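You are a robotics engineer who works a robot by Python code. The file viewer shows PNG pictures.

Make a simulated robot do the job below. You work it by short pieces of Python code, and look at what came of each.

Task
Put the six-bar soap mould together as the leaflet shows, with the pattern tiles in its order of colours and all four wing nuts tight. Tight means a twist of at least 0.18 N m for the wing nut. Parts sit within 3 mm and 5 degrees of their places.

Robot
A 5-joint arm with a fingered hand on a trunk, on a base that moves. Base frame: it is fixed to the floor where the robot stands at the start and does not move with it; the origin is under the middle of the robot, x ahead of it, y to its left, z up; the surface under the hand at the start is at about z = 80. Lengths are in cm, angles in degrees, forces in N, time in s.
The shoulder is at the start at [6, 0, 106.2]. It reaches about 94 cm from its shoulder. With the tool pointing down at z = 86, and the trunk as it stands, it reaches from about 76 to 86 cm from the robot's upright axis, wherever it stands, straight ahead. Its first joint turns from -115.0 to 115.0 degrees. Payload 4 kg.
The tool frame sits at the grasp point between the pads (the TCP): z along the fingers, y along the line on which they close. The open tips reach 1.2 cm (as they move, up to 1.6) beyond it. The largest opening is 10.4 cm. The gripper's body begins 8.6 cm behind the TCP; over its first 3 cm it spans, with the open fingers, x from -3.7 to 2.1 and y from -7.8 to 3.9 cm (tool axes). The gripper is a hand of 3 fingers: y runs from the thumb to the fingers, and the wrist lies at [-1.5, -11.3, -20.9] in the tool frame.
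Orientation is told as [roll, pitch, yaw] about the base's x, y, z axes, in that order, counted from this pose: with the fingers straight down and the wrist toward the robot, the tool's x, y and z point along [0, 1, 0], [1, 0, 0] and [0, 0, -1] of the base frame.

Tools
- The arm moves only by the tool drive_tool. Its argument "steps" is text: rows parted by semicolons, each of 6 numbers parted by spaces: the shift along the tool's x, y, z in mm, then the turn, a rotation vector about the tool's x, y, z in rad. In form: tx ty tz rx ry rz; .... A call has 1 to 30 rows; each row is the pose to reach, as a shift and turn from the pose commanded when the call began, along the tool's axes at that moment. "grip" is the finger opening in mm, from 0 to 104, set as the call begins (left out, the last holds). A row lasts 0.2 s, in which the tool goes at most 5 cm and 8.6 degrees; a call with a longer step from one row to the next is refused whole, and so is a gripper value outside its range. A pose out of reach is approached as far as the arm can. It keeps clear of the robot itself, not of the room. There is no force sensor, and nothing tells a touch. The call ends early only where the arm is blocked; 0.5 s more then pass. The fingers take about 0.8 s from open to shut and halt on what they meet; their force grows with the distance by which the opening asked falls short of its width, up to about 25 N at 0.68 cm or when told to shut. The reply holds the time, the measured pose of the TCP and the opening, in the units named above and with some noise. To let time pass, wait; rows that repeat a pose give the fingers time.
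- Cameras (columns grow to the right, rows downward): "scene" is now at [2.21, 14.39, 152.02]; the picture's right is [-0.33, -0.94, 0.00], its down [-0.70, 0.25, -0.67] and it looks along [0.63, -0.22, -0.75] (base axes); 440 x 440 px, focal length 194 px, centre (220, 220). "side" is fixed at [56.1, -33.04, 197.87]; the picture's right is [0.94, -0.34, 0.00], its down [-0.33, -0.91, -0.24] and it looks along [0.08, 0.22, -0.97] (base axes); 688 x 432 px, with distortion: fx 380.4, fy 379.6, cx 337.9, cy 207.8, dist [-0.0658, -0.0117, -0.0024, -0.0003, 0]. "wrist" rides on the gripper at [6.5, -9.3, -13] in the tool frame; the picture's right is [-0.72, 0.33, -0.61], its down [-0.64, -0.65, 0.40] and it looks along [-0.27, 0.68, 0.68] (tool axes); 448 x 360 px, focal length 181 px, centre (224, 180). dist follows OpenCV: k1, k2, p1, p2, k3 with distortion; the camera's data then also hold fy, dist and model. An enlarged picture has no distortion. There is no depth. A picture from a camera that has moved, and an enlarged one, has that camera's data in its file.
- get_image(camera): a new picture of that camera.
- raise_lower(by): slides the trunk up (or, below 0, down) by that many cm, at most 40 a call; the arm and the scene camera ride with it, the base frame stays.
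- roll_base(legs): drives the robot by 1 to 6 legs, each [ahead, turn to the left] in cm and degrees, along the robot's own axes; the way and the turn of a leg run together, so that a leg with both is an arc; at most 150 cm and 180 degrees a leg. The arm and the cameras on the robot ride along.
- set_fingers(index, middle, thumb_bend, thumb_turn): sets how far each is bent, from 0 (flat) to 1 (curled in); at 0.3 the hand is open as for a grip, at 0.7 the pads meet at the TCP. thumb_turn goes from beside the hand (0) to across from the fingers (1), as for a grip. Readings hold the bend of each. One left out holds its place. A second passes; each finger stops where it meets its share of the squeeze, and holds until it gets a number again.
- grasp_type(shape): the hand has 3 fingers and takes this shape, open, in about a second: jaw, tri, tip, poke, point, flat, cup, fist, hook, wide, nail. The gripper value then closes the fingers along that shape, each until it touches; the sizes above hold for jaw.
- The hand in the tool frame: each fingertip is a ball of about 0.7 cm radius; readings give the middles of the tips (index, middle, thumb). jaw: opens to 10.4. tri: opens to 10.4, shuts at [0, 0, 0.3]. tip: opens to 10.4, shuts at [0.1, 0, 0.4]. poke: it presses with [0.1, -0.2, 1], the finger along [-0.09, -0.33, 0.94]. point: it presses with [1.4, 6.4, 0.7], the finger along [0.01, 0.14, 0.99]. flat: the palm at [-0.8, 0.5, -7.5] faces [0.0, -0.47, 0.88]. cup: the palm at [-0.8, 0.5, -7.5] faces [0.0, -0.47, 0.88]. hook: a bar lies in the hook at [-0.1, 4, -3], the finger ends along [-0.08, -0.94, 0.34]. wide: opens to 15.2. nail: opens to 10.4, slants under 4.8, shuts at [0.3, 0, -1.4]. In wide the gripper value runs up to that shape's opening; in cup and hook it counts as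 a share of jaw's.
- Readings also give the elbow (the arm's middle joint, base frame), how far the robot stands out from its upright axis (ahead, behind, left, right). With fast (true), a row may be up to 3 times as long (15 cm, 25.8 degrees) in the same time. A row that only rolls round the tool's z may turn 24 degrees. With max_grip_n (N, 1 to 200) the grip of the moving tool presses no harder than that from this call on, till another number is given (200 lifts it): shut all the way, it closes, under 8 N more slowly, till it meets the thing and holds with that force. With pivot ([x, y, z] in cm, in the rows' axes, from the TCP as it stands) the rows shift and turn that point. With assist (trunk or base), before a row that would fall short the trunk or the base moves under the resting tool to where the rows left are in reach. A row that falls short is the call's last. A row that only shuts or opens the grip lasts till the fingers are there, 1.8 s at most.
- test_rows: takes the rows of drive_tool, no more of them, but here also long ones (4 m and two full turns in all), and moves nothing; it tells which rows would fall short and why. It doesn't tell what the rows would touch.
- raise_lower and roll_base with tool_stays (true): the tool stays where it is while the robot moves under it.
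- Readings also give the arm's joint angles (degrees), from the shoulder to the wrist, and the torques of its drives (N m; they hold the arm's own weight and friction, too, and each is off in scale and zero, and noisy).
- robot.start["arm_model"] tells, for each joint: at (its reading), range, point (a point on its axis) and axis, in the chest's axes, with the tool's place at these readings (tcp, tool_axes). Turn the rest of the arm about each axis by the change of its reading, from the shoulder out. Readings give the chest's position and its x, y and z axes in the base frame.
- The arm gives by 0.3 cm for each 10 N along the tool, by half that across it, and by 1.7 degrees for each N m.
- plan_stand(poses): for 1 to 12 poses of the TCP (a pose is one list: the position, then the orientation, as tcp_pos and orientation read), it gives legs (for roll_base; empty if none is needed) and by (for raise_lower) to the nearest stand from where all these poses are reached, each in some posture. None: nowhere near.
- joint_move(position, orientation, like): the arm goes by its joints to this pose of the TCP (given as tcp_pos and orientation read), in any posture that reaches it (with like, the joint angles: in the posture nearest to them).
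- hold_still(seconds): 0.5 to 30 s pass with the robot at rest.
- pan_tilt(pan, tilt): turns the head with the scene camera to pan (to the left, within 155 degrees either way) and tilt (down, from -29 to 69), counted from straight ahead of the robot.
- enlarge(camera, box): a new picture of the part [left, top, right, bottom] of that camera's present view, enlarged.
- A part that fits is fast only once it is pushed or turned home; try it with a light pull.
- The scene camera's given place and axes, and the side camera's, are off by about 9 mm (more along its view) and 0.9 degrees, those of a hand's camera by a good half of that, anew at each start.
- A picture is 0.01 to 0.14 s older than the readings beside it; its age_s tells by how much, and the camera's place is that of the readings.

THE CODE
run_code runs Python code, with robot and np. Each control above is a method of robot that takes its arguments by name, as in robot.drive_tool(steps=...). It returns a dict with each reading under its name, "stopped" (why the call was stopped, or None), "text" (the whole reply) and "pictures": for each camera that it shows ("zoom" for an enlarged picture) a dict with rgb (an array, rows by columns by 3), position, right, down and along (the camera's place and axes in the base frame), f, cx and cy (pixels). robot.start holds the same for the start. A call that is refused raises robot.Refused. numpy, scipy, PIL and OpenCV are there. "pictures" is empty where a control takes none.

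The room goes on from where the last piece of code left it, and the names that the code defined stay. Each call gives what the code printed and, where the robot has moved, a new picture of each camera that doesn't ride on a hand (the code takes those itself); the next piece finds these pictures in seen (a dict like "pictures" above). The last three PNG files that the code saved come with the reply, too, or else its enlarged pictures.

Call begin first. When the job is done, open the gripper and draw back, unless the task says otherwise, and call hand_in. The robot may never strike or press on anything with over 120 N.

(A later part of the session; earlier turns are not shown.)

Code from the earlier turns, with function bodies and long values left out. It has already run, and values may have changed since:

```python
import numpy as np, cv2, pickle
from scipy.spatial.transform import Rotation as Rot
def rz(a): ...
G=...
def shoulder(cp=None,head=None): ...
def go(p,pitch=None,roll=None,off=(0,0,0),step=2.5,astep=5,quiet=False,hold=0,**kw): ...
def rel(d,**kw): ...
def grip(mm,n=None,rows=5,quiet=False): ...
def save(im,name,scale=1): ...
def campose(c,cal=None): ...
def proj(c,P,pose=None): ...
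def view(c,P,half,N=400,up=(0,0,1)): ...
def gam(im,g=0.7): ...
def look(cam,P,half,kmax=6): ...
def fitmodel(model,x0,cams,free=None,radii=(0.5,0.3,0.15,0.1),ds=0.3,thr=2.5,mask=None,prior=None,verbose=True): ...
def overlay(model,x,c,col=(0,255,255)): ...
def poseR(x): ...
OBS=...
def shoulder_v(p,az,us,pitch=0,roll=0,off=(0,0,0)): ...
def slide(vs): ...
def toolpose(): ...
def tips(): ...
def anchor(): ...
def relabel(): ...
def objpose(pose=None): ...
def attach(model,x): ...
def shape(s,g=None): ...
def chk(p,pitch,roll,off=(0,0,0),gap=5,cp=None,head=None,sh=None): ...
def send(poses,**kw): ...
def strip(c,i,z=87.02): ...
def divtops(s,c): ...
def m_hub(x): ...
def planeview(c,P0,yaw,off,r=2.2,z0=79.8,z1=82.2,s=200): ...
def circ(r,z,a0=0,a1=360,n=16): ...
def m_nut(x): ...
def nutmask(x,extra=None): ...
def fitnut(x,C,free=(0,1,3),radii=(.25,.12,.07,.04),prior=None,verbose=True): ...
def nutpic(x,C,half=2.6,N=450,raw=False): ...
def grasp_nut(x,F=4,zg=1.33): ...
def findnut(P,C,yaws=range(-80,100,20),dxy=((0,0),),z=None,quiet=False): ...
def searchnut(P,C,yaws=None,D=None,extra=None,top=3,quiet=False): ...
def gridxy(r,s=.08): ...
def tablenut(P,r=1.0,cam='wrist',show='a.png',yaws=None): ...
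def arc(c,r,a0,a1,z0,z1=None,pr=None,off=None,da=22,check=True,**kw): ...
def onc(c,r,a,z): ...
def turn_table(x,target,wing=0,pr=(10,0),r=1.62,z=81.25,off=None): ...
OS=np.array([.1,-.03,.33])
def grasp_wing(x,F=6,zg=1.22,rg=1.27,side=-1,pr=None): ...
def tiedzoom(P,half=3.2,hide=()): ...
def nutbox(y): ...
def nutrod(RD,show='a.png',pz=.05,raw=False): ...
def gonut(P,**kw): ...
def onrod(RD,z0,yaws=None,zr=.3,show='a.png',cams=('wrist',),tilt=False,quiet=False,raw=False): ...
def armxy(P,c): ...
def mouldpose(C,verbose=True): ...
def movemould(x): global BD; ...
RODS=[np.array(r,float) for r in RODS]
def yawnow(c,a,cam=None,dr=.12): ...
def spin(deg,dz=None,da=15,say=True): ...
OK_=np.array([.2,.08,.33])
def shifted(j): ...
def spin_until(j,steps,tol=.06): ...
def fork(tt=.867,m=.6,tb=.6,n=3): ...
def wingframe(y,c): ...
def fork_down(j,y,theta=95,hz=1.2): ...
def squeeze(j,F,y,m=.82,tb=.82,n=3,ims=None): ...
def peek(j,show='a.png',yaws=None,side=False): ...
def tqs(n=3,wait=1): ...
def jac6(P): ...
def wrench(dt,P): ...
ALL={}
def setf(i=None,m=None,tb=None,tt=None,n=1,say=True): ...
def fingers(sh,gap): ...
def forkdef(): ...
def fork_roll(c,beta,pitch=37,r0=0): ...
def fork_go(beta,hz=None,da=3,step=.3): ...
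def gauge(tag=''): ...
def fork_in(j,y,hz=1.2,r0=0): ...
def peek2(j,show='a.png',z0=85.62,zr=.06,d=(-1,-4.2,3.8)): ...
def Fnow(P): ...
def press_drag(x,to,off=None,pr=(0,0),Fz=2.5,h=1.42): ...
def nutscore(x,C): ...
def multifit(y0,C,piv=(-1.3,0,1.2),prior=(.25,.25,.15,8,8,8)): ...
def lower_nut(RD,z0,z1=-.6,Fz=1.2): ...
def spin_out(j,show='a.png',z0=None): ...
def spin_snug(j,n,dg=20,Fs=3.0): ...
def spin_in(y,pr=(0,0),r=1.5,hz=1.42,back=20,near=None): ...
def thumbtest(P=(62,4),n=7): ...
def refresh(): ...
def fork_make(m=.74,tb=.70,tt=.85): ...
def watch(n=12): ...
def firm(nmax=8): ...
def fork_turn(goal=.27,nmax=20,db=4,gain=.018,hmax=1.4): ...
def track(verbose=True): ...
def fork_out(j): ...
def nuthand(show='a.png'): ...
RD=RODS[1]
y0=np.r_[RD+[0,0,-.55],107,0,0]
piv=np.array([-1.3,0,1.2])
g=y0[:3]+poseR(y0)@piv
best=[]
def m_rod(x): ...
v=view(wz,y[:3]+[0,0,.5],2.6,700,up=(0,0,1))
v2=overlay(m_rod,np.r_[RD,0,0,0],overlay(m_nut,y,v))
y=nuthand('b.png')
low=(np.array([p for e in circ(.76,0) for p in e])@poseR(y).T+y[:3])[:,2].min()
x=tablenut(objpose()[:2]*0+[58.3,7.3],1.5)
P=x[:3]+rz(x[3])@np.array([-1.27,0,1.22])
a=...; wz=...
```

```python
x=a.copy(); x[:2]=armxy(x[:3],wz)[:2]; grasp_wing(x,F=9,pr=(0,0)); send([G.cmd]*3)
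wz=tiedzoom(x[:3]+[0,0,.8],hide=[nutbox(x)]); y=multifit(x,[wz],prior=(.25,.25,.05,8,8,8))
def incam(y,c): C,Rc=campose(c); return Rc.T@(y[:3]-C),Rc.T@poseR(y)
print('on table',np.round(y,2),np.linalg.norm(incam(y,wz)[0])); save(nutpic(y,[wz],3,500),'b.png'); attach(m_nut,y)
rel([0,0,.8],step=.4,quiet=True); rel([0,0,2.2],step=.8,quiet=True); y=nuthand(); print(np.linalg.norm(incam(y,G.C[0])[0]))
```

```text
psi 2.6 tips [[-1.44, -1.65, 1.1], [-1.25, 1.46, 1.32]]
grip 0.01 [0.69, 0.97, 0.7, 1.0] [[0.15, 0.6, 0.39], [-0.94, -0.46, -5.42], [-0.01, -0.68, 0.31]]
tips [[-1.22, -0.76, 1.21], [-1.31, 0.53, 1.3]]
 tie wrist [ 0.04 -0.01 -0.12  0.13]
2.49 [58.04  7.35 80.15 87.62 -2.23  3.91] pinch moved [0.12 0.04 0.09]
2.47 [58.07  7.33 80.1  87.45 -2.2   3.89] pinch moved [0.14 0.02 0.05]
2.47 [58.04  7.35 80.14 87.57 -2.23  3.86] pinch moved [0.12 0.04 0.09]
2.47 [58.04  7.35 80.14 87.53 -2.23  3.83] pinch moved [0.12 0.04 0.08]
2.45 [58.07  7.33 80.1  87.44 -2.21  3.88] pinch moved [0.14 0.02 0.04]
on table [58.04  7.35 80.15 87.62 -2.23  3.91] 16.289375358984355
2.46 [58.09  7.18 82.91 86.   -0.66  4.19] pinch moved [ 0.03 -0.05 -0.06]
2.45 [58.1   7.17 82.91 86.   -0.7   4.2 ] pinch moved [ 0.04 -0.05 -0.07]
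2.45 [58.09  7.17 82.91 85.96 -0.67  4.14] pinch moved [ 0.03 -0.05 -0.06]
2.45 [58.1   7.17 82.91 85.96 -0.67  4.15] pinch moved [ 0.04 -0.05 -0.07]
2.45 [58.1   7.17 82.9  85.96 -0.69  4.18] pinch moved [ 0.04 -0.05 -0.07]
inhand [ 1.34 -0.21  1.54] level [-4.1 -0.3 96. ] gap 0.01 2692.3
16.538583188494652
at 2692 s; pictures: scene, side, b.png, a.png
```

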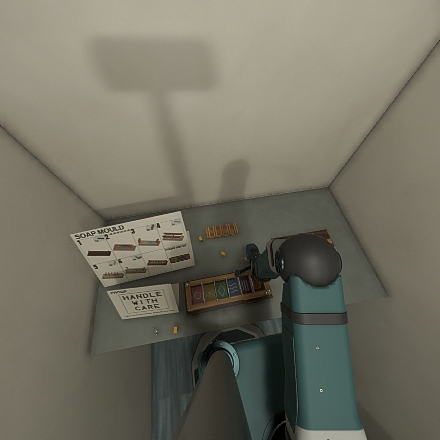

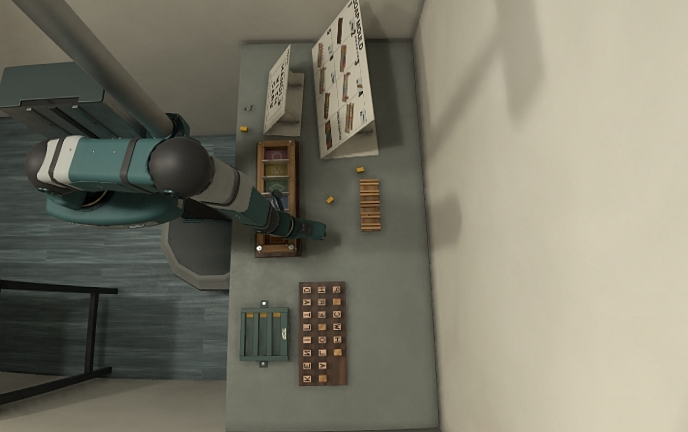

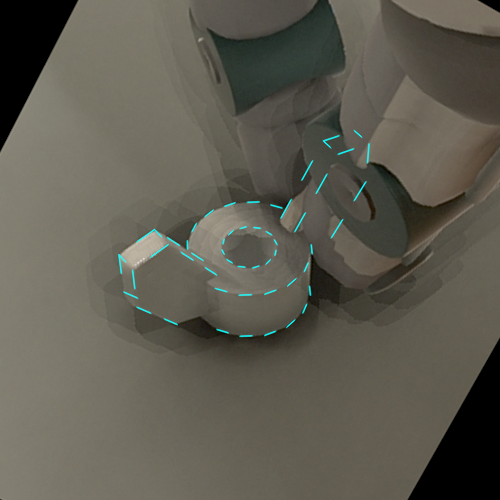

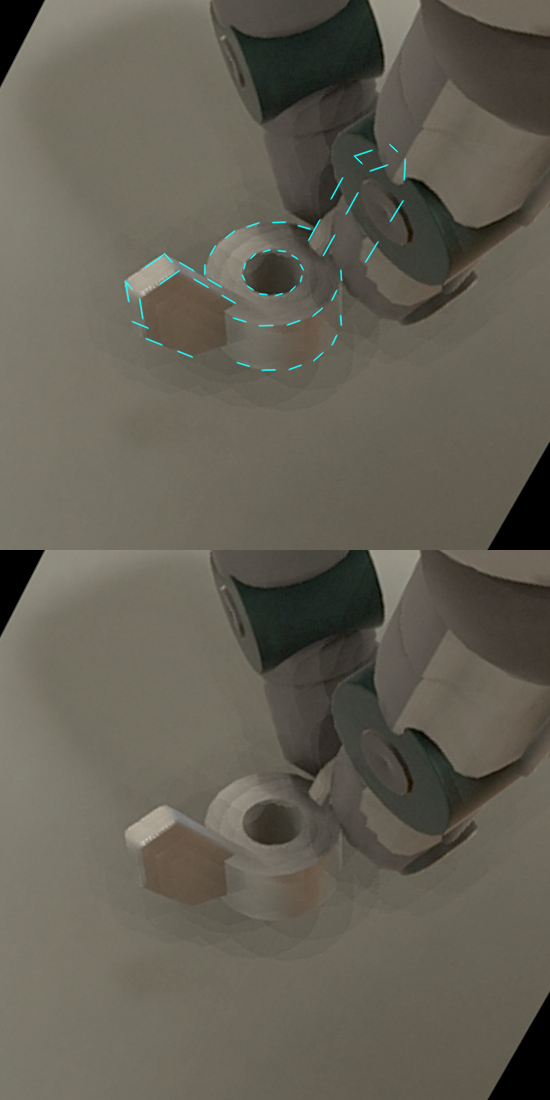

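```python
src='''
def m_rod(x): return circ(.3,-.12,n=12)[:0]+circ(.19,0,n=12)+x_sil(x),[],np.eye(3),x[:3]
def x_sil(x):
    d=G.rodcam-x[:3]; n=np.array([-d[1],d[0],0]); n*=.3/np.linalg.norm(n); return [(s*n+[0,0,-.15],s*n+[0,0,-1.2]) for s in(1,-1)]
def rodview(RD,hide=()):
    wz=tiedzoom(RD+[0,0,-.5],half=2.5,hide=hide); G.rodcam=campose(wz)[0]
    x=fitmodel(m_rod,np.r_[RD,0,0,0],[wz],free=[0,1],radii=(.12,.07,.04),thr=1.0,ds=.04,verbose=False); print('rod off',np.round(x[:3]-RD,2))
    v=view(wz,RD+[0,0,-.5],1.5,450,up=(0,0,1)); return x,np.vstack([gam(overlay(m_rod,x,v)['rgb'],.7),gam(v['rgb'],.7)])
'''
open('lib76.py','w').write(src); exec(src)
gonut([56,10,96]); slide(19); anchor(); gonut(RD+[0,-4,7]); ims=[]
for d in([0,-2.5,2],[2.5,-1,2.5],[-2,-4,2]):
    gonut(RD+d); send([G.cmd]*2); xr,im=rodview(RD,[nutbox(objpose())]); ims.append(im)
save(np.hstack(ims),'a.png')
```

```text
base [  8.29  24.89 128.05] head -89.8 shoulder [  8.3   18.89 128.05]
 tie wrist [ 0.   -0.03 -0.08  0.06]
rod off [-0.1  0.   0. ]
 tie wrist [-0.02 -0.06 -0.16  0.18]
rod off [-0.08 -0.01  0.  ]
 tie wrist [-0.02 -0.05 -0.06  0.03]
rod off [-0.07  0.01  0.  ]
at 2703 s; pictures: scene, side, a.png
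```

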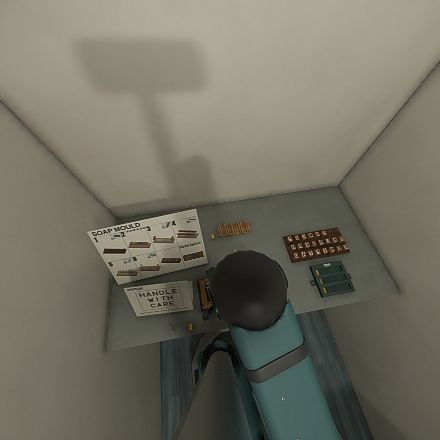

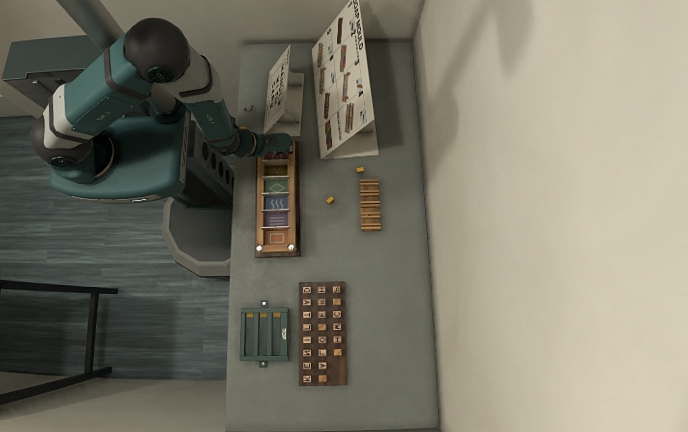

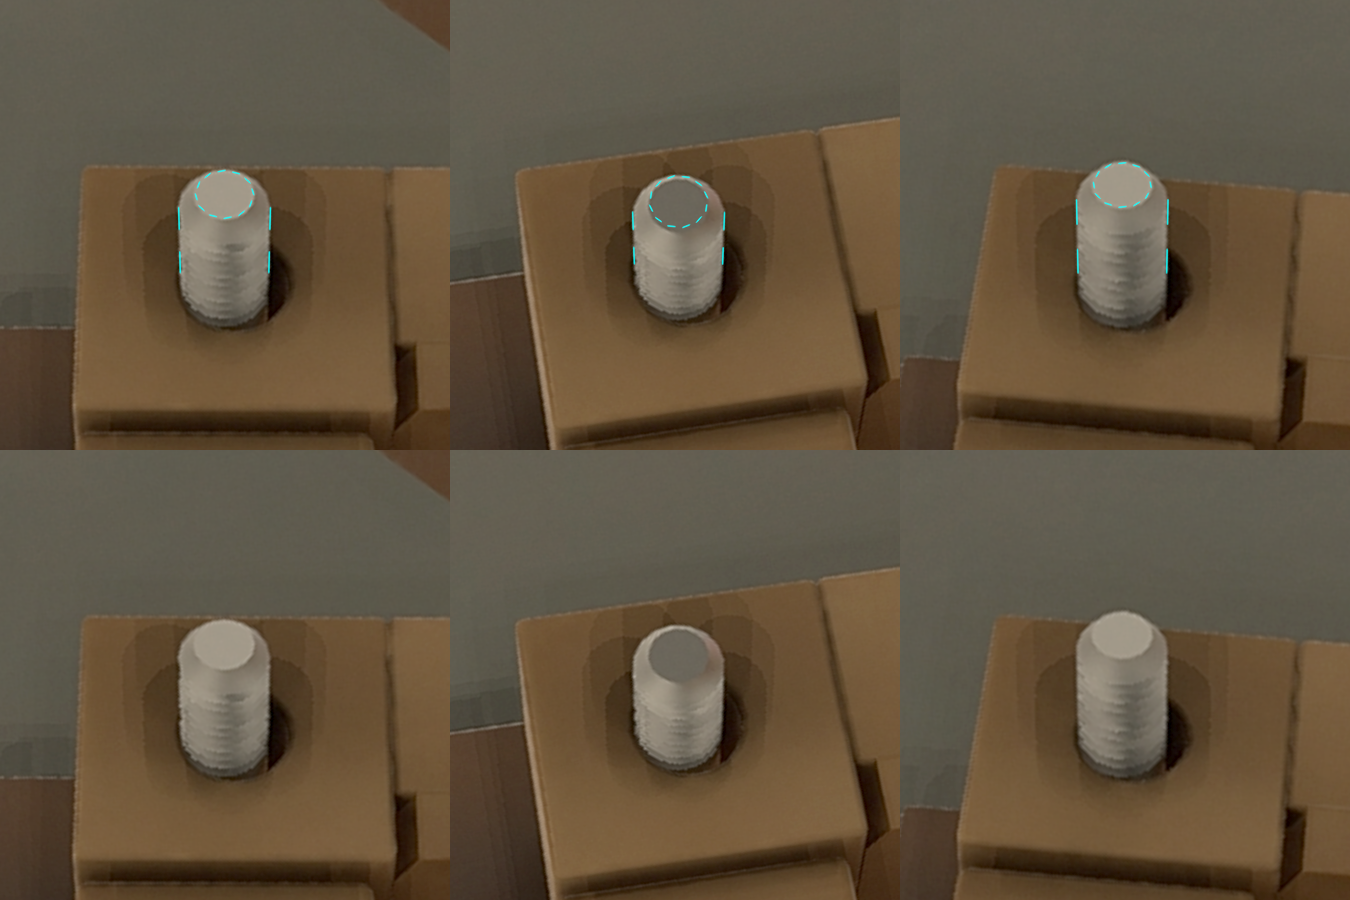

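```python
RODS[1][0]-=.08
src='''
def nutrod2(RD,show=None):
    y0=objpose(); wz=tiedzoom(y0[:3]+[0,0,.5],hide=[nutbox(y0)]); C,Rc=campose(wz); y=y0.copy(); y[:3]=C+Rc@G.ic[0]; y[3:6]=Rot.from_matrix(Rc@G.ic[1]).as_euler('ZYX',degrees=True)
    y=fitnut(y,[wz],free=(0,1,2,3,4,5),radii=(.12,.07,.04),prior=[.2,.2,.1,5,5,5],verbose=False); dist=np.linalg.norm(y[:3]-C); yf=y.copy()
    y[:3]=C+(y[:3]-C)*G.dist/dist; attach(m_nut,y); G.C=[wz]; ic=incam(y,wz); turn=np.degrees(Rot.from_matrix(ic[1].T@G.ic0[1]).magnitude()); G.ic=incam(yf,wz)
    print('nut-rod',np.round(y[:3]-RD,2),'yaw %.0f'%y[3],'tilt',np.round(np.degrees(poseR(y)[:2,2]),1),'free dist %.2f'%dist,'turned in pinch %.1f'%turn,'score %.1f'%nutscore(yf,[wz]))
    if show: save(nutpic(yf,[wz],2.8,550,raw=True),show)
    return y,turn
def servo_nut(RD,zs,tmax=5):
    for z in zs:
        relabel(); go(RD+[0,0,z],*G.pr,G.obj[0],quiet=True,step=.3); send([G.cmd]); y,turn=nutrod2(RD)
        if turn>tmax: print('caught'); break
    save(nutpic(y,G.C,2.8,550,raw=True),'a.png'); return y
'''
open('lib77.py','w').write(src); exec(src)
G.ic=G.ic0=incam(y,G.C[0]); G.dist=16.47
gonut(RD+[0,0,2.5]); relabel(); gonut(RD+[0,0,1],step=.7); send([G.cmd]); y,_=nutrod2(RD); G.minclear=-.15
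relabel(); gonut(RD+[0,0,.5],step=.3); send([G.cmd]); y,_=nutrod2(RD,'a.png'); G.ic0=G.ic
```

```text
tie wrist [-0.02 -0.03 -0.14  0.05]
nut-rod [-0.1  -0.05  0.9 ] yaw 111 tilt [1.4 1.5] free dist 16.53 turned in pinch 2.9 score 2.4
 tie wrist [-0.01 -0.05 -0.17 -0.01]
nut-rod [-0.01 -0.06  0.52] yaw 110 tilt [0.2 0.4] free dist 16.51 turned in pinch 3.0 score 2.5
at 2706 s; pictures: scene, side, a.png
```

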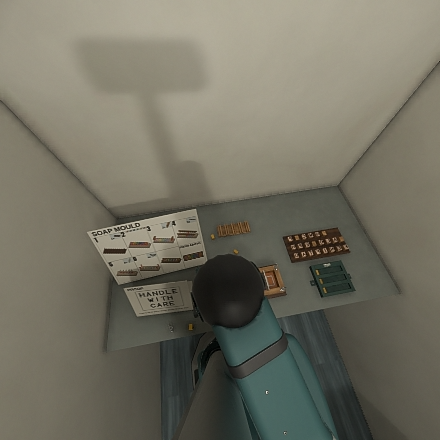

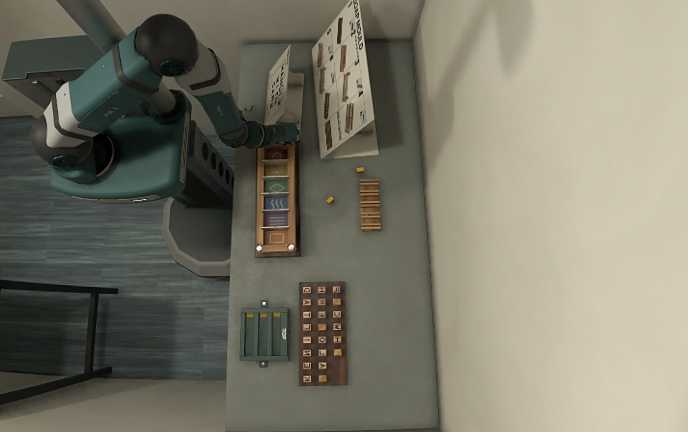

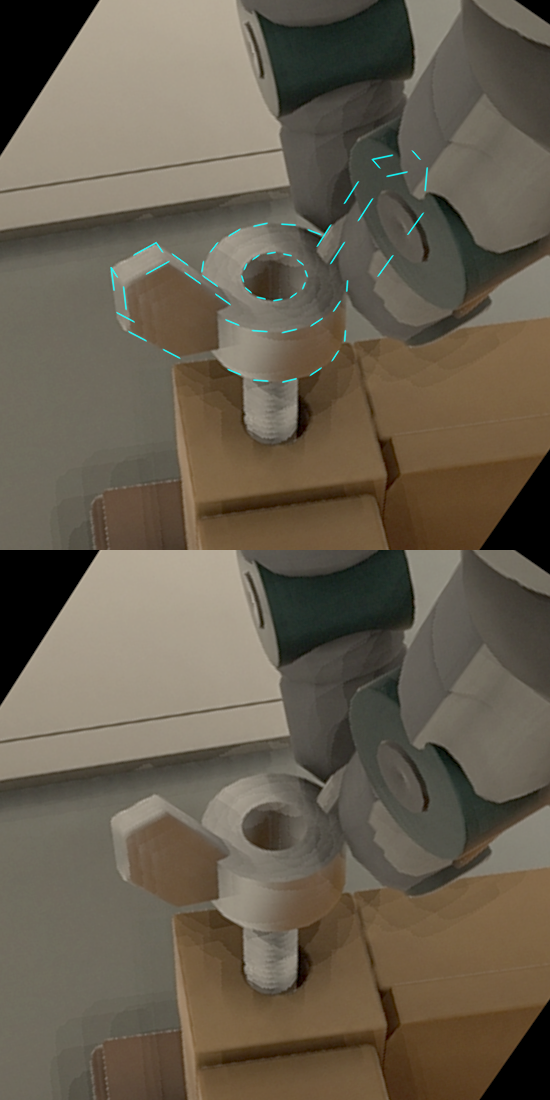

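```python
G.dist=16.5; y=servo_nut(RD,[.3,.15,.05,-.05,-.15,-.25,-.35,-.45,-.55],tmax=4)
```

```text
tie wrist [-0.02 -0.07 -0.14 -0.03]
nut-rod [0.04 0.05 0.28] yaw 110 tilt [0.1 0.1] free dist 16.52 turned in pinch 0.2 score 2.4
 tie wrist [ 0.   -0.05 -0.2  -0.01]
nut-rod [-0.04  0.06  0.15] yaw 110 tilt [0.2 0.1] free dist 16.49 turned in pinch 0.3 score 2.3
 tie wrist [-0.04 -0.08 -0.2  -0.01]
nut-rod [-0.02 -0.04  0.03] yaw 110 tilt [0.1 0.2] free dist 16.51 turned in pinch 0.2 score 2.4
 tie wrist [-0.05 -0.05 -0.17 -0.04]
nut-rod [ 0.03 -0.03 -0.02] yaw 110 tilt [0.1 0.2] free dist 16.51 turned in pinch 0.2 score 2.4
 tie wrist [-0.08 -0.02 -0.14 -0.04]
nut-rod [ 0.06 -0.02 -0.14] yaw 110 tilt [ 0.3 -0.1] free dist 16.52 turned in pinch 0.4 score 2.3
 tie wrist [-0.06  0.02 -0.12 -0.02]
nut-rod [-0.03 -0.03 -0.27] yaw 111 tilt [0.6 0.7] free dist 16.50 turned in pinch 1.0 score 2.5
 tie wrist [-0.09 -0.01 -0.14 -0.02]
nut-rod [-0.02 -0.04 -0.38] yaw 111 tilt [0.7 0.7] free dist 16.47 turned in pinch 1.3 score 2.4
 tie wrist [-0.01 -0.   -0.12 -0.03]
nut-rod [ 0.01 -0.03 -0.41] yaw 111 tilt [0.7 0.6] free dist 16.48 turned in pinch 1.2 score 2.5
 tie wrist [-0.04  0.03 -0.08 -0.04]
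nut-rod [-0.03  0.04 -0.58] yaw 111 tilt [0.2 1.6] free dist 16.52 turned in pinch 1.6 score 2.4
at 2714 s; pictures: scene, side, a.png
```

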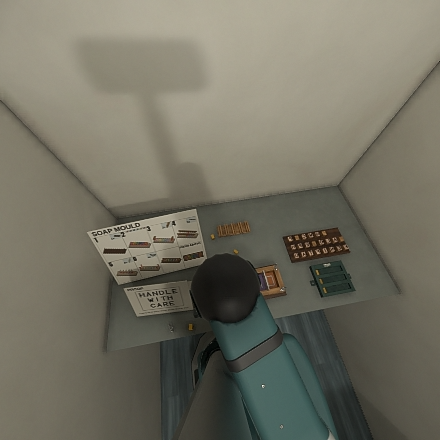

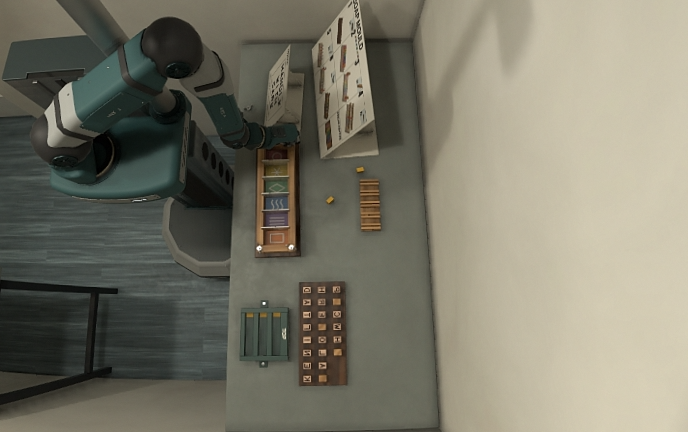

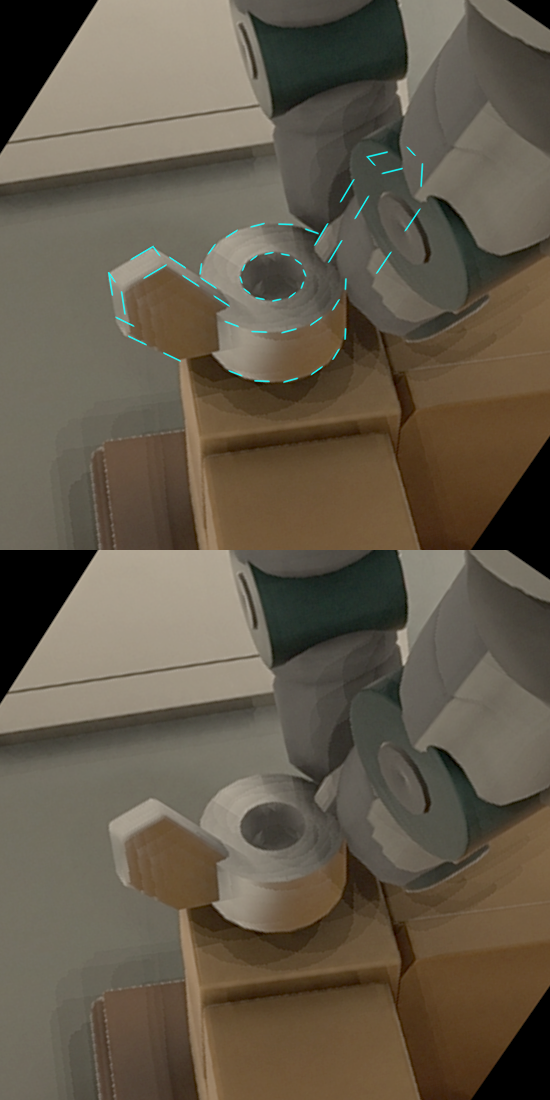

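```python
grip(16,6,rows=6); rel([0,0,3],step=.6,quiet=True); rel([0,-2,3],quiet=True); G.minclear=.3
go(RD+[0,-3,7],0,0,quiet=True); shape('poke'); y=peek2(1,z0=86.1,zr=.3)
```

```text
grip 1.68 [0.63, 0.93, 0.63, 1.0] [[0.07, 1.46, 0.5], [-0.9, -0.41, -4.83], [0.0, -1.54, 0.32]]
mould step [ 0.01 -0.01 -0.11] total [ 0.04  0.61 -1.07]
 tie wrist [-0.01  0.02 -0.14 -0.04]
search: score 4.01, best other yaw 2.22
nut: foot over wall 0.45 yaw -70.5 off [-0.01  0.01] tilt  2721.9
at 2722 s; pictures: scene, side, a.png
```

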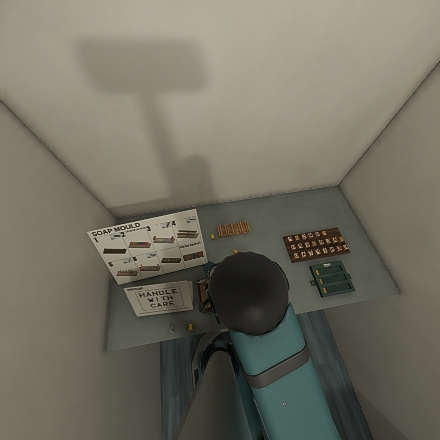

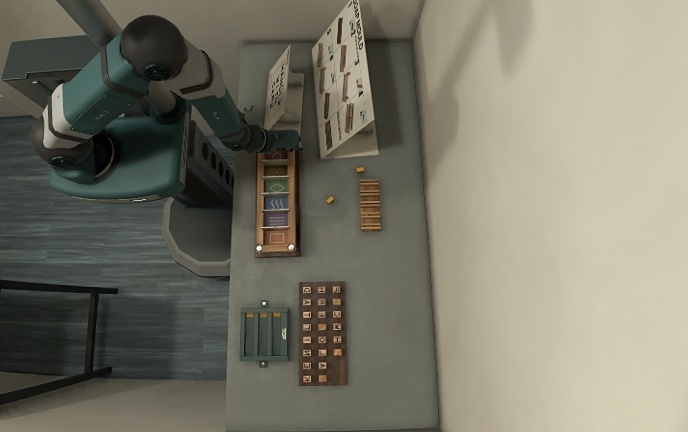

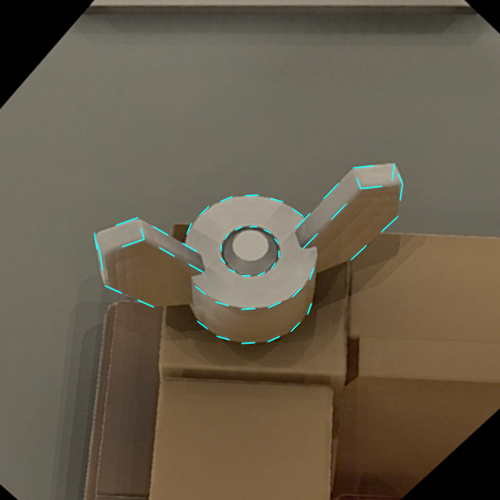

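```python
G.minclear=-.15; chk(RD+[0,1.5,.1],0,0,OK_); spin_in(y); stop=spin_until(1,[90]*13)
if not stop: spin_snug(1,26,Fs=3.6)
save(gam(look('wrist',RD,5)['rgb'],.6),'a.png')
```

```text
q [-110.2   56.4  122.8  -36.2    0. ] ok az 20.4 {'proof': 2.2, 'mould': 2.2}
start at -15 [ 1.42 -0.38  1.38]
90:20 F3.3,-1.1 d0.02 | 180:-70 F1.4,0.3 d0.01 | 270:20 F2.2,-0.8 d0.01 | 360:-70 F2.0,0.5 d0.00 | 450:20 F3.7,-2.3 d0.01 | 540:-70 F3.0,0.6 d0.00 | 630:20 F2.4,-1.1 d0.01 | 720:-70 F2.4,0.3 d0.01 | 810:20 F3.1,-1.5 d0.01 | 900:-70 F2.2,0.6 d0.00 | 990:20 F1.8,-0.1 d0.00 | 1080:-70 F2.2,-0.8 d0.00 | 1170:20 F4.2,-2.6 d0.01 | 
1190:-0 F1.0,4.1 d0.00 | 1210:-20 F0.9,3.7 d0.00 | 1230:-40 F1.3,4.5 d0.01 | 1250:-60 F2.2,-0.2 d0.01 | 1270:-80 F3.6,1.4 d0.01 | 1290:80 F4.4,3.8 d0.01 | STOP [0.   0.01]
at 2771 s; pictures: scene, side, a.png
```

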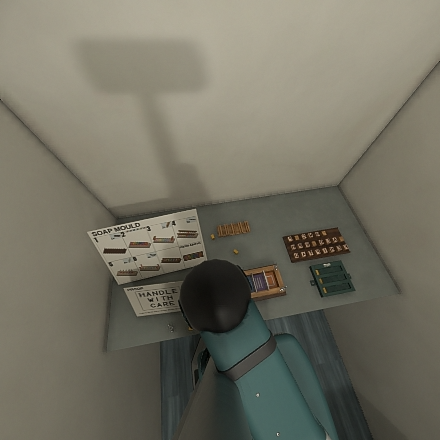

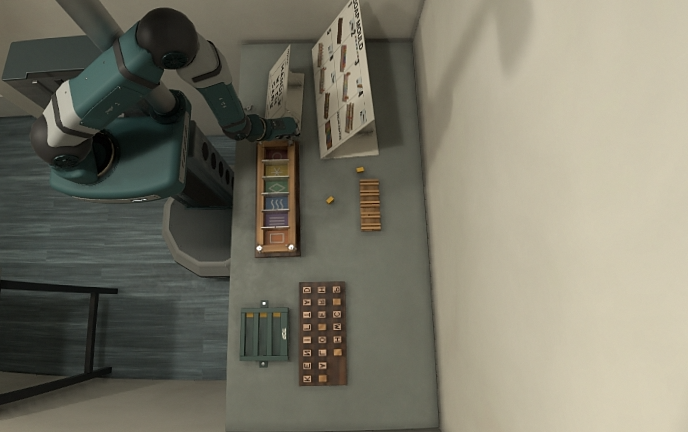

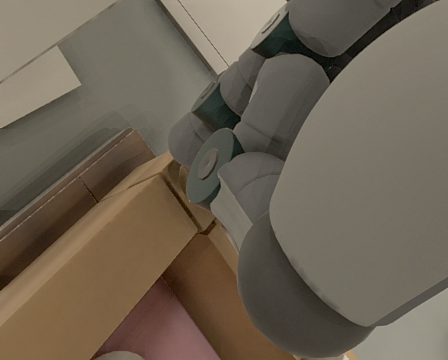

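```python
y=spin_out(1)
```

```text
mould step [0.01 0.01 0.01] total [ 0.04  0.61 -1.05]
 tie wrist [ 0.09  0.05 -0.04  0.06]
search: score 4.01, best other yaw 1.80
nut: foot over wall 0.09 yaw 75.1 off [-0.03  0.02] tilt  2775.5
expected 80
at 2776 s; pictures: scene, side, a.png
```

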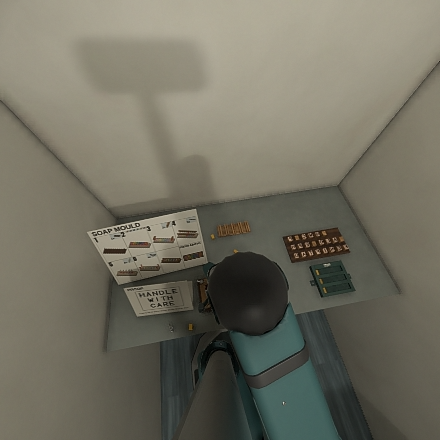

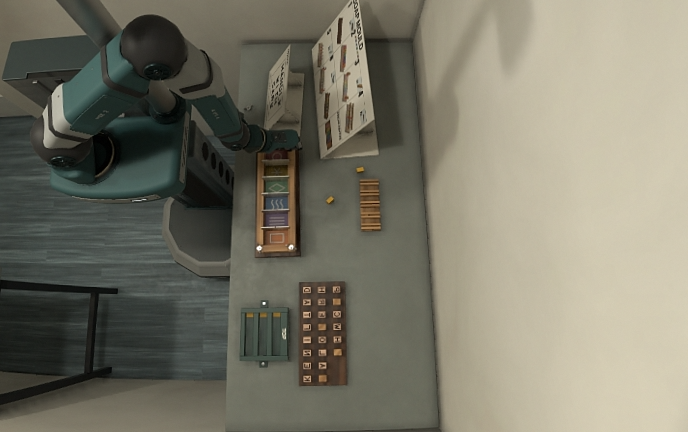

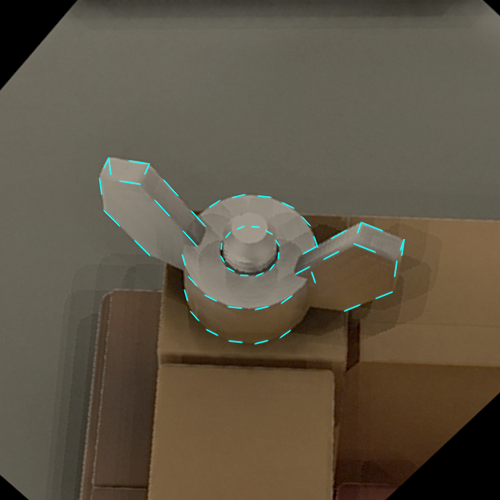

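```python
spin_in(y); spin_snug(1,24,dg=18,Fs=4.8); save(gam(look('wrist',RD,5)['rgb'],.6),'a.png')
```

```text
start at 131 [-0.96  1.23  1.42]
18:57 F3.0,2.5 d0.00 | 36:39 F1.0,1.3 d0.00 | 54:21 F1.5,2.0 d0.00 | 72:3 F1.4,2.5 d0.00 | 90:-15 F0.7,1.9 d0.00 | 108:-33 F1.4,1.3 d0.01 | 126:-51 F1.6,1.0 d0.01 | 144:-69 F2.4,1.3 d0.01 | 162:-87 F3.1,2.1 d0.01 | 180:75 F4.2,3.9 d0.01 | 198:57 F5.3,6.0 d0.01 | STOP [ 0.   -0.01]
at 2806 s; pictures: scene, side, a.png
```

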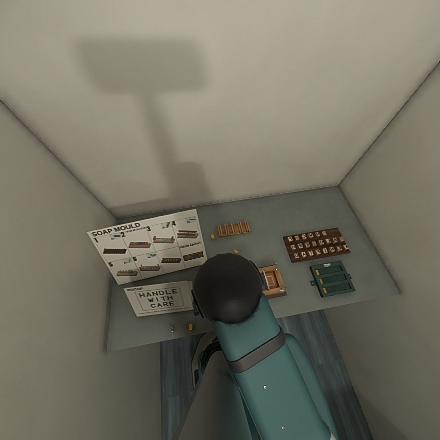

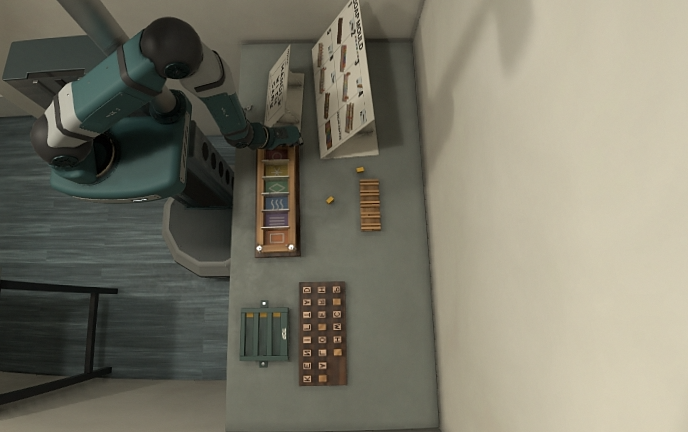

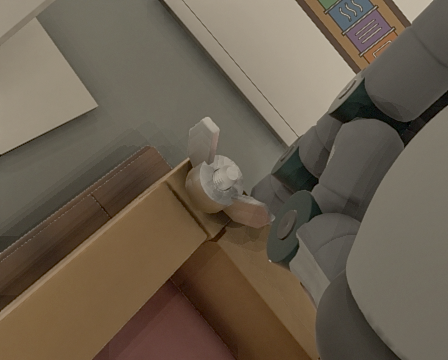

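```python
y=spin_out(1); y2=onrod(G.RD,85.62,zr=.06,show='b.png',raw=True)
```

```text
mould step [-0.   -0.01 -0.01] total [ 0.04  0.61 -1.06]
 tie wrist [ 0.07  0.01 -0.04  0.  ]
search: score 3.41, best other yaw 1.79
nut: foot over wall 0.07 yaw 86.0 off [-0.04  0.02] tilt  2809.4
expected 57
 tie wrist [ 0.06  0.01 -0.04  0.  ]
search: score 3.53, best other yaw 1.77
nut: foot over wall 0.08 yaw 85.9 off [-0.04  0.02] tilt  2809.4
at 2809 s; pictures: scene, side, a.png, b.png
```

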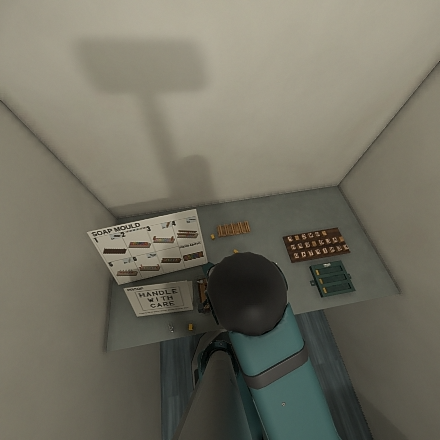

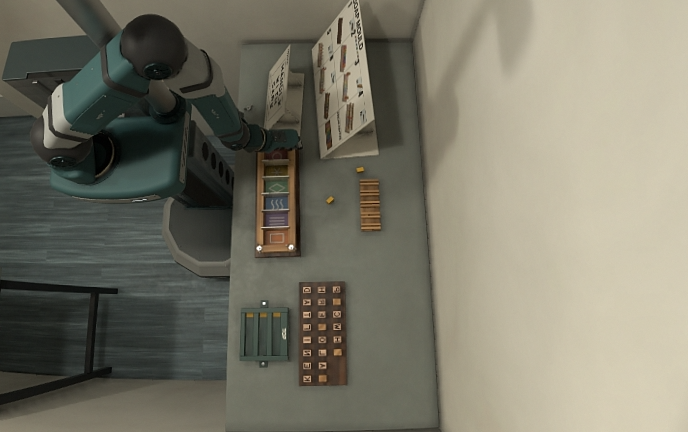

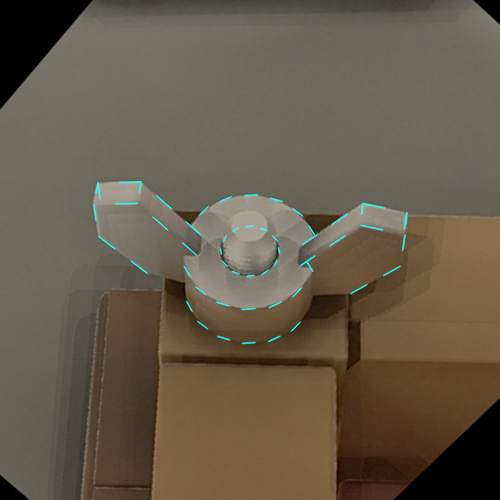

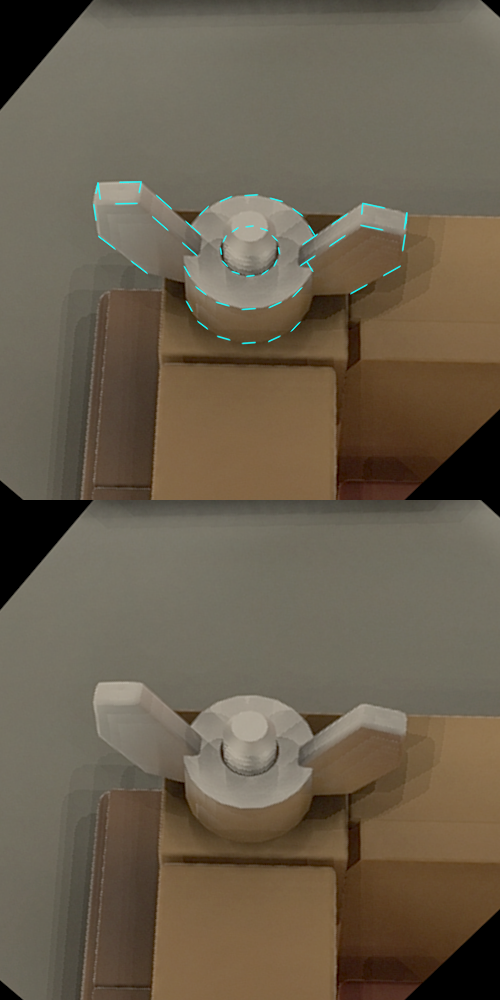

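```python
G.minclear=.3; rel([0,-2,5],quiet=True); go([50,22,96],0,0,quiet=True); slide(26); anchor(); fork_make(m=.74,tb=.70,tt=.845)
c=np.r_[RODS[1][:2],85.62]
for beta in (135,120,100,70,40,25,10,-5):
    ro=fork_roll(c+[0,0,1.25],beta); print(beta,round(ro,1),end=' '); chk(c+[0,0,1.25],37,ro,G.OF)
ro=fork_roll(c+[0,0,1.25],133)
for h in(4,8,12): chk(c+[0,0,h],37,ro,G.OF)
print(OBS['proof'].min(0),OBS['proof'].max(0))
```

```text
base [  8.15  32.2  127.95] head -89.8 shoulder [  8.17  26.2  127.95]
[1.0, 0.74, 0.77, 0.86] [[0.61, -0.53, -5.82], [-1.17, -0.11, -0.29], [1.85, -0.56, 0.01]] d [ 3.02 -0.45  0.3 ] dz 0.03
135 -23.5 q [-101.2   60.    98.5   21.5  -23.5] ok az 11.4 {'proof': 2.8, 'mould': 0.5, 'divs': 4.4}
120 -9.8 q [-99.9  59.9  98.9  21.2  -9.8] ok az 10.1 {'leaflet': 5.9, 'proof': 3.4, 'mould': 0.5, 'divs': 4.1}
100 8.7 q [-98.4  59.4 100.3  20.3   8.7] ok az 8.5 {'leaflet': 5.9, 'proof': 4.1, 'mould': 0.5, 'divs': 3.9}
70 36.9 q [-96.6  58.2 103.8  17.9  36.9] ok az 6.8 {'proof': 4.9, 'mould': 0.4, 'divs': 3.0}
40 66.4 q [-96.1  56.9 108.2  14.9  66.4] ok az 6.2 {'proof': 5.3, 'mould': 0.4, 'divs': 0.8}
25 81.6 q [-96.3  56.3 110.4  13.4  81.6] ok az 6.5 {'proof': 5.4, 'mould': 0.4, 'divs': -0.1}
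10 97.3 q [-97.   55.7 112.3  12.   97.3] ok az 7.1 {'proof': 5.3, 'mould': 0.5, 'divs': 0.1}
-5 113.3 q [-98.   55.3 113.9  10.8 113.3] ok az 8.2 {'proof': 5.1, 'mould': 0.6, 'divs': 0.5}
q [-101.    55.9  100.6   23.4  -21.7] ok az 11.2 {'proof': 2.7, 'mould': 2.3, 'divs': 5.0}
q [-101.    50.2  103.1   26.7  -21.7] ok az 11.2 {'proof': 2.5}
q [-101.    44.7  104.8   30.5  -21.7] ok az 11.2 {'proof': 3.5}
[41.2 39.9 80. ] [53.5 64.7 95.8]
at 2834 s; pictures: scene, side
```

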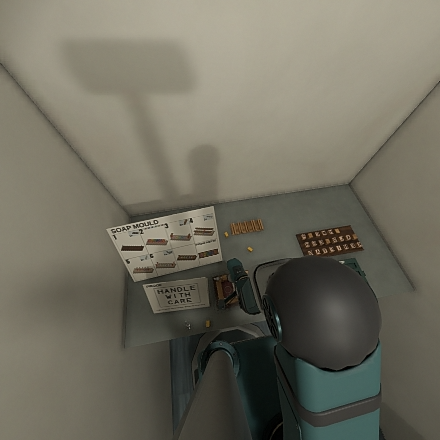

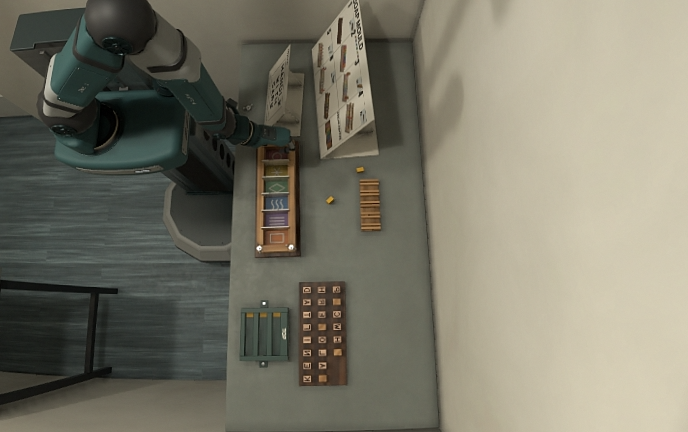

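```python
go([52,5,104],0,0,quiet=True); P=np.array([56,-8,112.]); ro=fork_roll(P,-25); chk(P,37,ro,G.OF); go(P,37,ro,G.OF,quiet=True,astep=7); send([G.cmd]*2)
t,R=toolpose(); sc=look('scene',t+R@np.array([-1,2,-4]),7); ps=campose(sc); print(R.T@(ps[0]-t))
ys=np.arange(-4,8,.015); zs=np.arange(-10,2,.015); Y,Z=np.meshgrid(ys,zs); W=(np.stack([np.full(Y.size,-1.1),Y.ravel(),Z.ravel()],1))@R.T+t; uv=proj(sc,W,ps).reshape(len(zs),len(ys),2).astype(np.float32)
im=gam(cv2.remap(sc['rgb'],uv[...,0]-.5,uv[...,1]-.5,cv2.INTER_CUBIC),.6).copy(); px=lambda y,z:(int((y+4)/.015),int((z+10)/.015))
for p,r in fingers('fingers',0):
    if -1.4<p[0]<-.5: cv2.circle(im,px(p[1],p[2]),4,(0,255,255),-1)
for k in range(-4,8): cv2.putText(im,str(k),px(k,1.8),0,.5,(255,255,0))
for k in range(-10,2): cv2.putText(im,str(k),px(-3.9,k),0,.5,(255,255,0))
save(im,'a.png'); save(gam(sc['rgb'],.6),'b.png')
```

```text
q [-50.5  41.1  81.3  57.6  85.8] ok az -39.3 {}
[-44.25 -55.12 -34.52]
at 2841 s; pictures: scene, side, a.png, b.png
```

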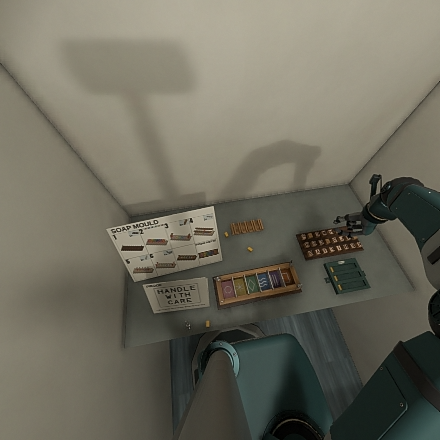

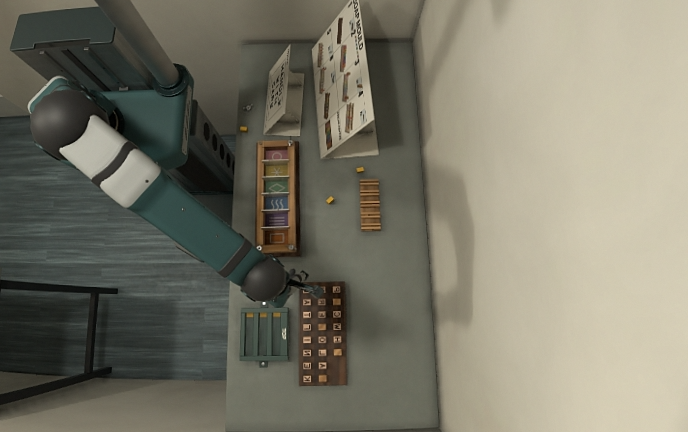

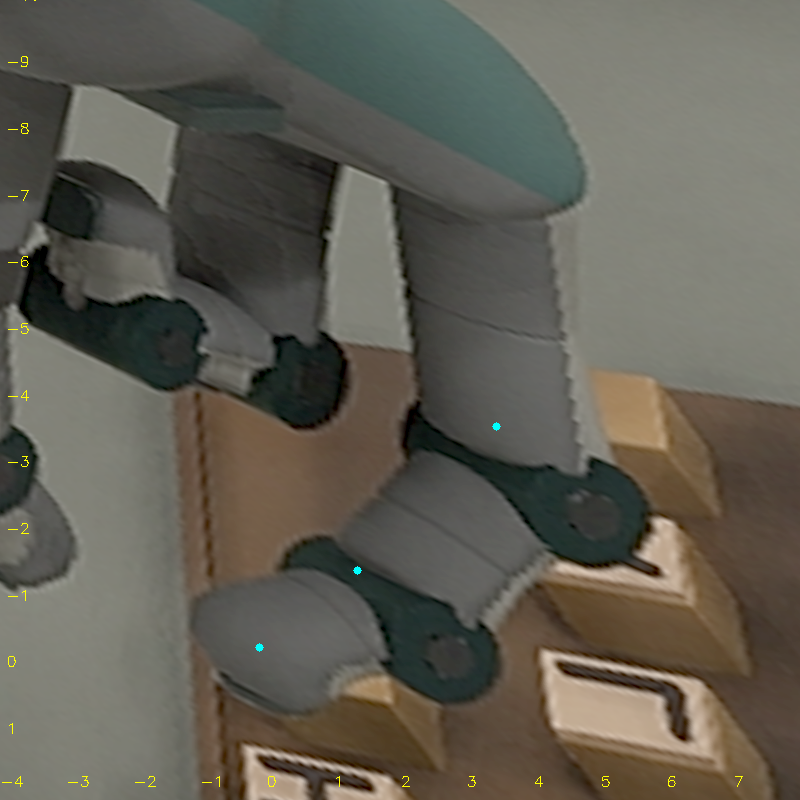

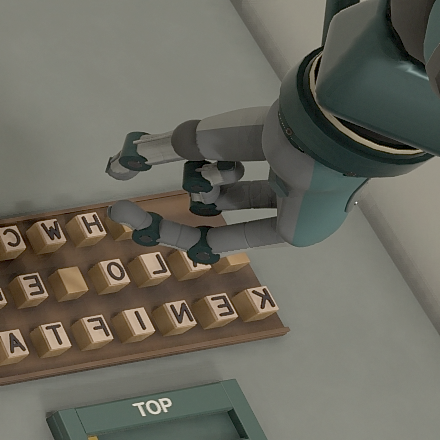

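```python
src='''
def fork_turn(goal=.27,nmax=20,db=4,gain=.011,hmax=1.4,bmin=-1e9):
    F,T=gauge('start'); Tp=T
    for k in range(nmax):
        f=np.hypot(*F[:2]); G.hist.append((G.beta,T)); T_=tips()[G.fi]-G.c
        if len(G.hist)>1 and min(T,G.hist[-2][1]+.03)>=goal: print('reached'); return True
        if np.hypot(*T_.mean(0)[:2])>.85 or T_[:,2].max()>1.95: print('slipping'); return False
        if G.beta<=bmin+.5: print('end of stroke'); return False
        G.dc[:2]-=F[:2]*gain; H=T_[:,2]; G.dc[2]-=np.clip(min(H.max()-hmax,H.min()-1.0)*.4,-.07,.07)
        fork_go(max(bmin,G.beta-(db if f<2.2 else db/2 if f<3.2 else 0))); F,T=gauge('%.1f'%G.beta)
        if G.fi[1]==2 and (T<.6*Tp-.02 or (T<.06 and G.r['fingertips'][2][1]<G.OF[1]+G.d[1]/2-.45)): firm(); F,T=gauge('   firm')
        Tp=T
        if np.abs(G.dc).max()>1.2: print('dc large',G.dc); break
    return False
'''
open('lib78.py','w').write(src); exec(src); G.fi=[1,2]
go([52,10,104],0,0,quiet=True,astep=7); go(RODS[1]+[0,-4,9],0,0,quiet=True); setf(None,.5,.35,.845,say=False); y=peek2(1,zr=.12); rel([0,-1,5],quiet=True)
fork_make(m=.735,tb=.70,tt=.845); fork_in(1,y,hz=1.3,r0=-20); fork_turn(.27,16,db=5,bmin=80); print(G.dc,shifted(1))
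```

```text
mould step [-0. -0.  0.] total [ 0.04  0.61 -1.06]
 tie wrist [-0.05 -0.07 -0.14 -0.17]
search: score 3.59, best other yaw 1.76
nut: foot over wall 0.09 yaw 85.7 off [-0.   -0.01] tilt  2851.1
[1.0, 0.73, 0.7, 0.9] [[0.61, -0.53, -5.82], [-1.11, 0.02, -0.05], [1.92, -1.09, 0.32]] d [ 3.03 -1.11  0.37] dz 0.37
beta 132 roll -11
[[1.11, 1.19, 2.4], [1.14, 1.12, 2.77]]
down twist 0.004 F [-0.1  0.1  0.3] line 131.6 wings 99.8 mid [ 0.11 -0.02  1.34] L 3.23 dz 0.37 [[-1.11, 0.02, -0.05], [1.92, -1.09, 0.32]]
[[1.13, 1.27, 1.16], [1.12, 1.04, 1.53]]
start twist 0.010 F [-0.  -0.1 -0.2] line 131.6 wings 99.8 mid [0.08 0.03 1.36] L 3.23 dz 0.37 [[-1.11, 0.02, -0.05], [1.92, -1.09, 0.32]]
126.5 twist 0.001 F [ 1.2  0.2 -0.9] line 122.7 wings 92.3 mid [0.08 0.14 1.26] L 3.37 dz 0.27 [[-1.11, 0.02, -0.05], [2.13, -0.88, 0.29]]
121.5 twist 0.025 F [ 0.9 -0.1 -1. ] line 118.8 wings 89.6 mid [0.02 0.19 1.36] L 3.48 dz 0.61 [[-1.11, 0.02, -0.05], [2.22, -1.16, 0.07]]
116.5 twist 0.063 F [ 3.3 -2.  -1.4] line 112.5 wings 77.7 mid [0.23 0.11 1.37] L 2.98 dz 0.37 [[-1.04, 0.08, -0.09], [1.83, -0.79, 0.1]]
116.5 twist -0.018 F [-0.1 -5.1 -1.4] line 105.2 wings 74.9 mid [0.36 0.55 1.26] L 3.37 dz 0.06 [[-1.0, 0.06, -0.2], [2.33, -0.37, 0.05]]
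   firm twist 0.002 F [ 0.2  0.1 -0.3] line 117.5 wings 86.2 mid [-0.    0.08  1.29] L 3.26 dz 0.46 [[-1.11, 0.07, -0.1], [1.94, -1.14, 0.23]]
111.5 twist 0.049 F [-0.6 -0.6 -0. ] line 107.7 wings 77.7 mid [0.12 0.24 1.34] L 3.40 dz 0.40 [[-1.04, 0.02, -0.11], [2.23, -0.97, 0.13]]
106.5 twist 0.118 F [-2.3 -1.1 -3.3] line 111.8 wings 77.2 mid [ 0.07 -0.12  1.42] L 2.99 dz 0.53 [[-1.1, 0.14, -0.09], [1.61, -1.19, 0.25]]
104.0 twist 0.040 F [-1.  -1.1 -1.2] line 98.6 wings 71.5 mid [0.31 0.67 1.27] L 3.73 dz 0.06 [[-0.82, -0.02, -0.42], [2.79, -0.81, 0.1]]
   firm twist 0.097 F [-1.5 -0.2 -3.7] line 105.1 wings 74.0 mid [0.07 0.12 1.15] L 3.29 dz 0.40 [[-1.08, 0.08, -0.09], [1.99, -1.1, 0.3]]
99.0 twist 0.137 F [-1.6  0.7 -3.7] line 101.9 wings 71.9 mid [0.02 0.08 1.21] L 3.39 dz 0.47 [[-1.08, 0.08, -0.09], [2.05, -1.25, 0.33]]
94.0 twist 0.153 F [-1.4  0.2 -3.9] line 97.1 wings 67.0 mid [-0.01  0.09  1.19] L 3.40 dz 0.46 [[-1.08, 0.08, -0.09], [2.05, -1.25, 0.33]]
89.0 twist 0.136 F [-0.2  0.1 -3.6] line 94.9 wings 65.7 mid [0.04 0.01 1.24] L 3.48 dz 0.50 [[-1.11, 0.18, -0.17], [2.03, -1.32, 0.34]]
84.0 twist 0.208 F [-1.7 -0.9 -3.8] line 88.8 wings 58.9 mid [0.04 0.16 1.31] L 3.40 dz 0.56 [[-1.12, 0.17, -0.09], [1.98, -1.29, 0.31]]
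80.0 twist 0.281 F [-3.2  2.3 -4.8] line 85.3 wings 55.1 mid [0.15 0.1  1.36] L 3.39 dz 0.62 [[-1.01, 0.09, -0.06], [2.07, -1.41, 0.3]]
end of stroke
[ 0.04  0.04 -0.24] [0. 0.]
at 2910 s; pictures: scene, side, a.png
```

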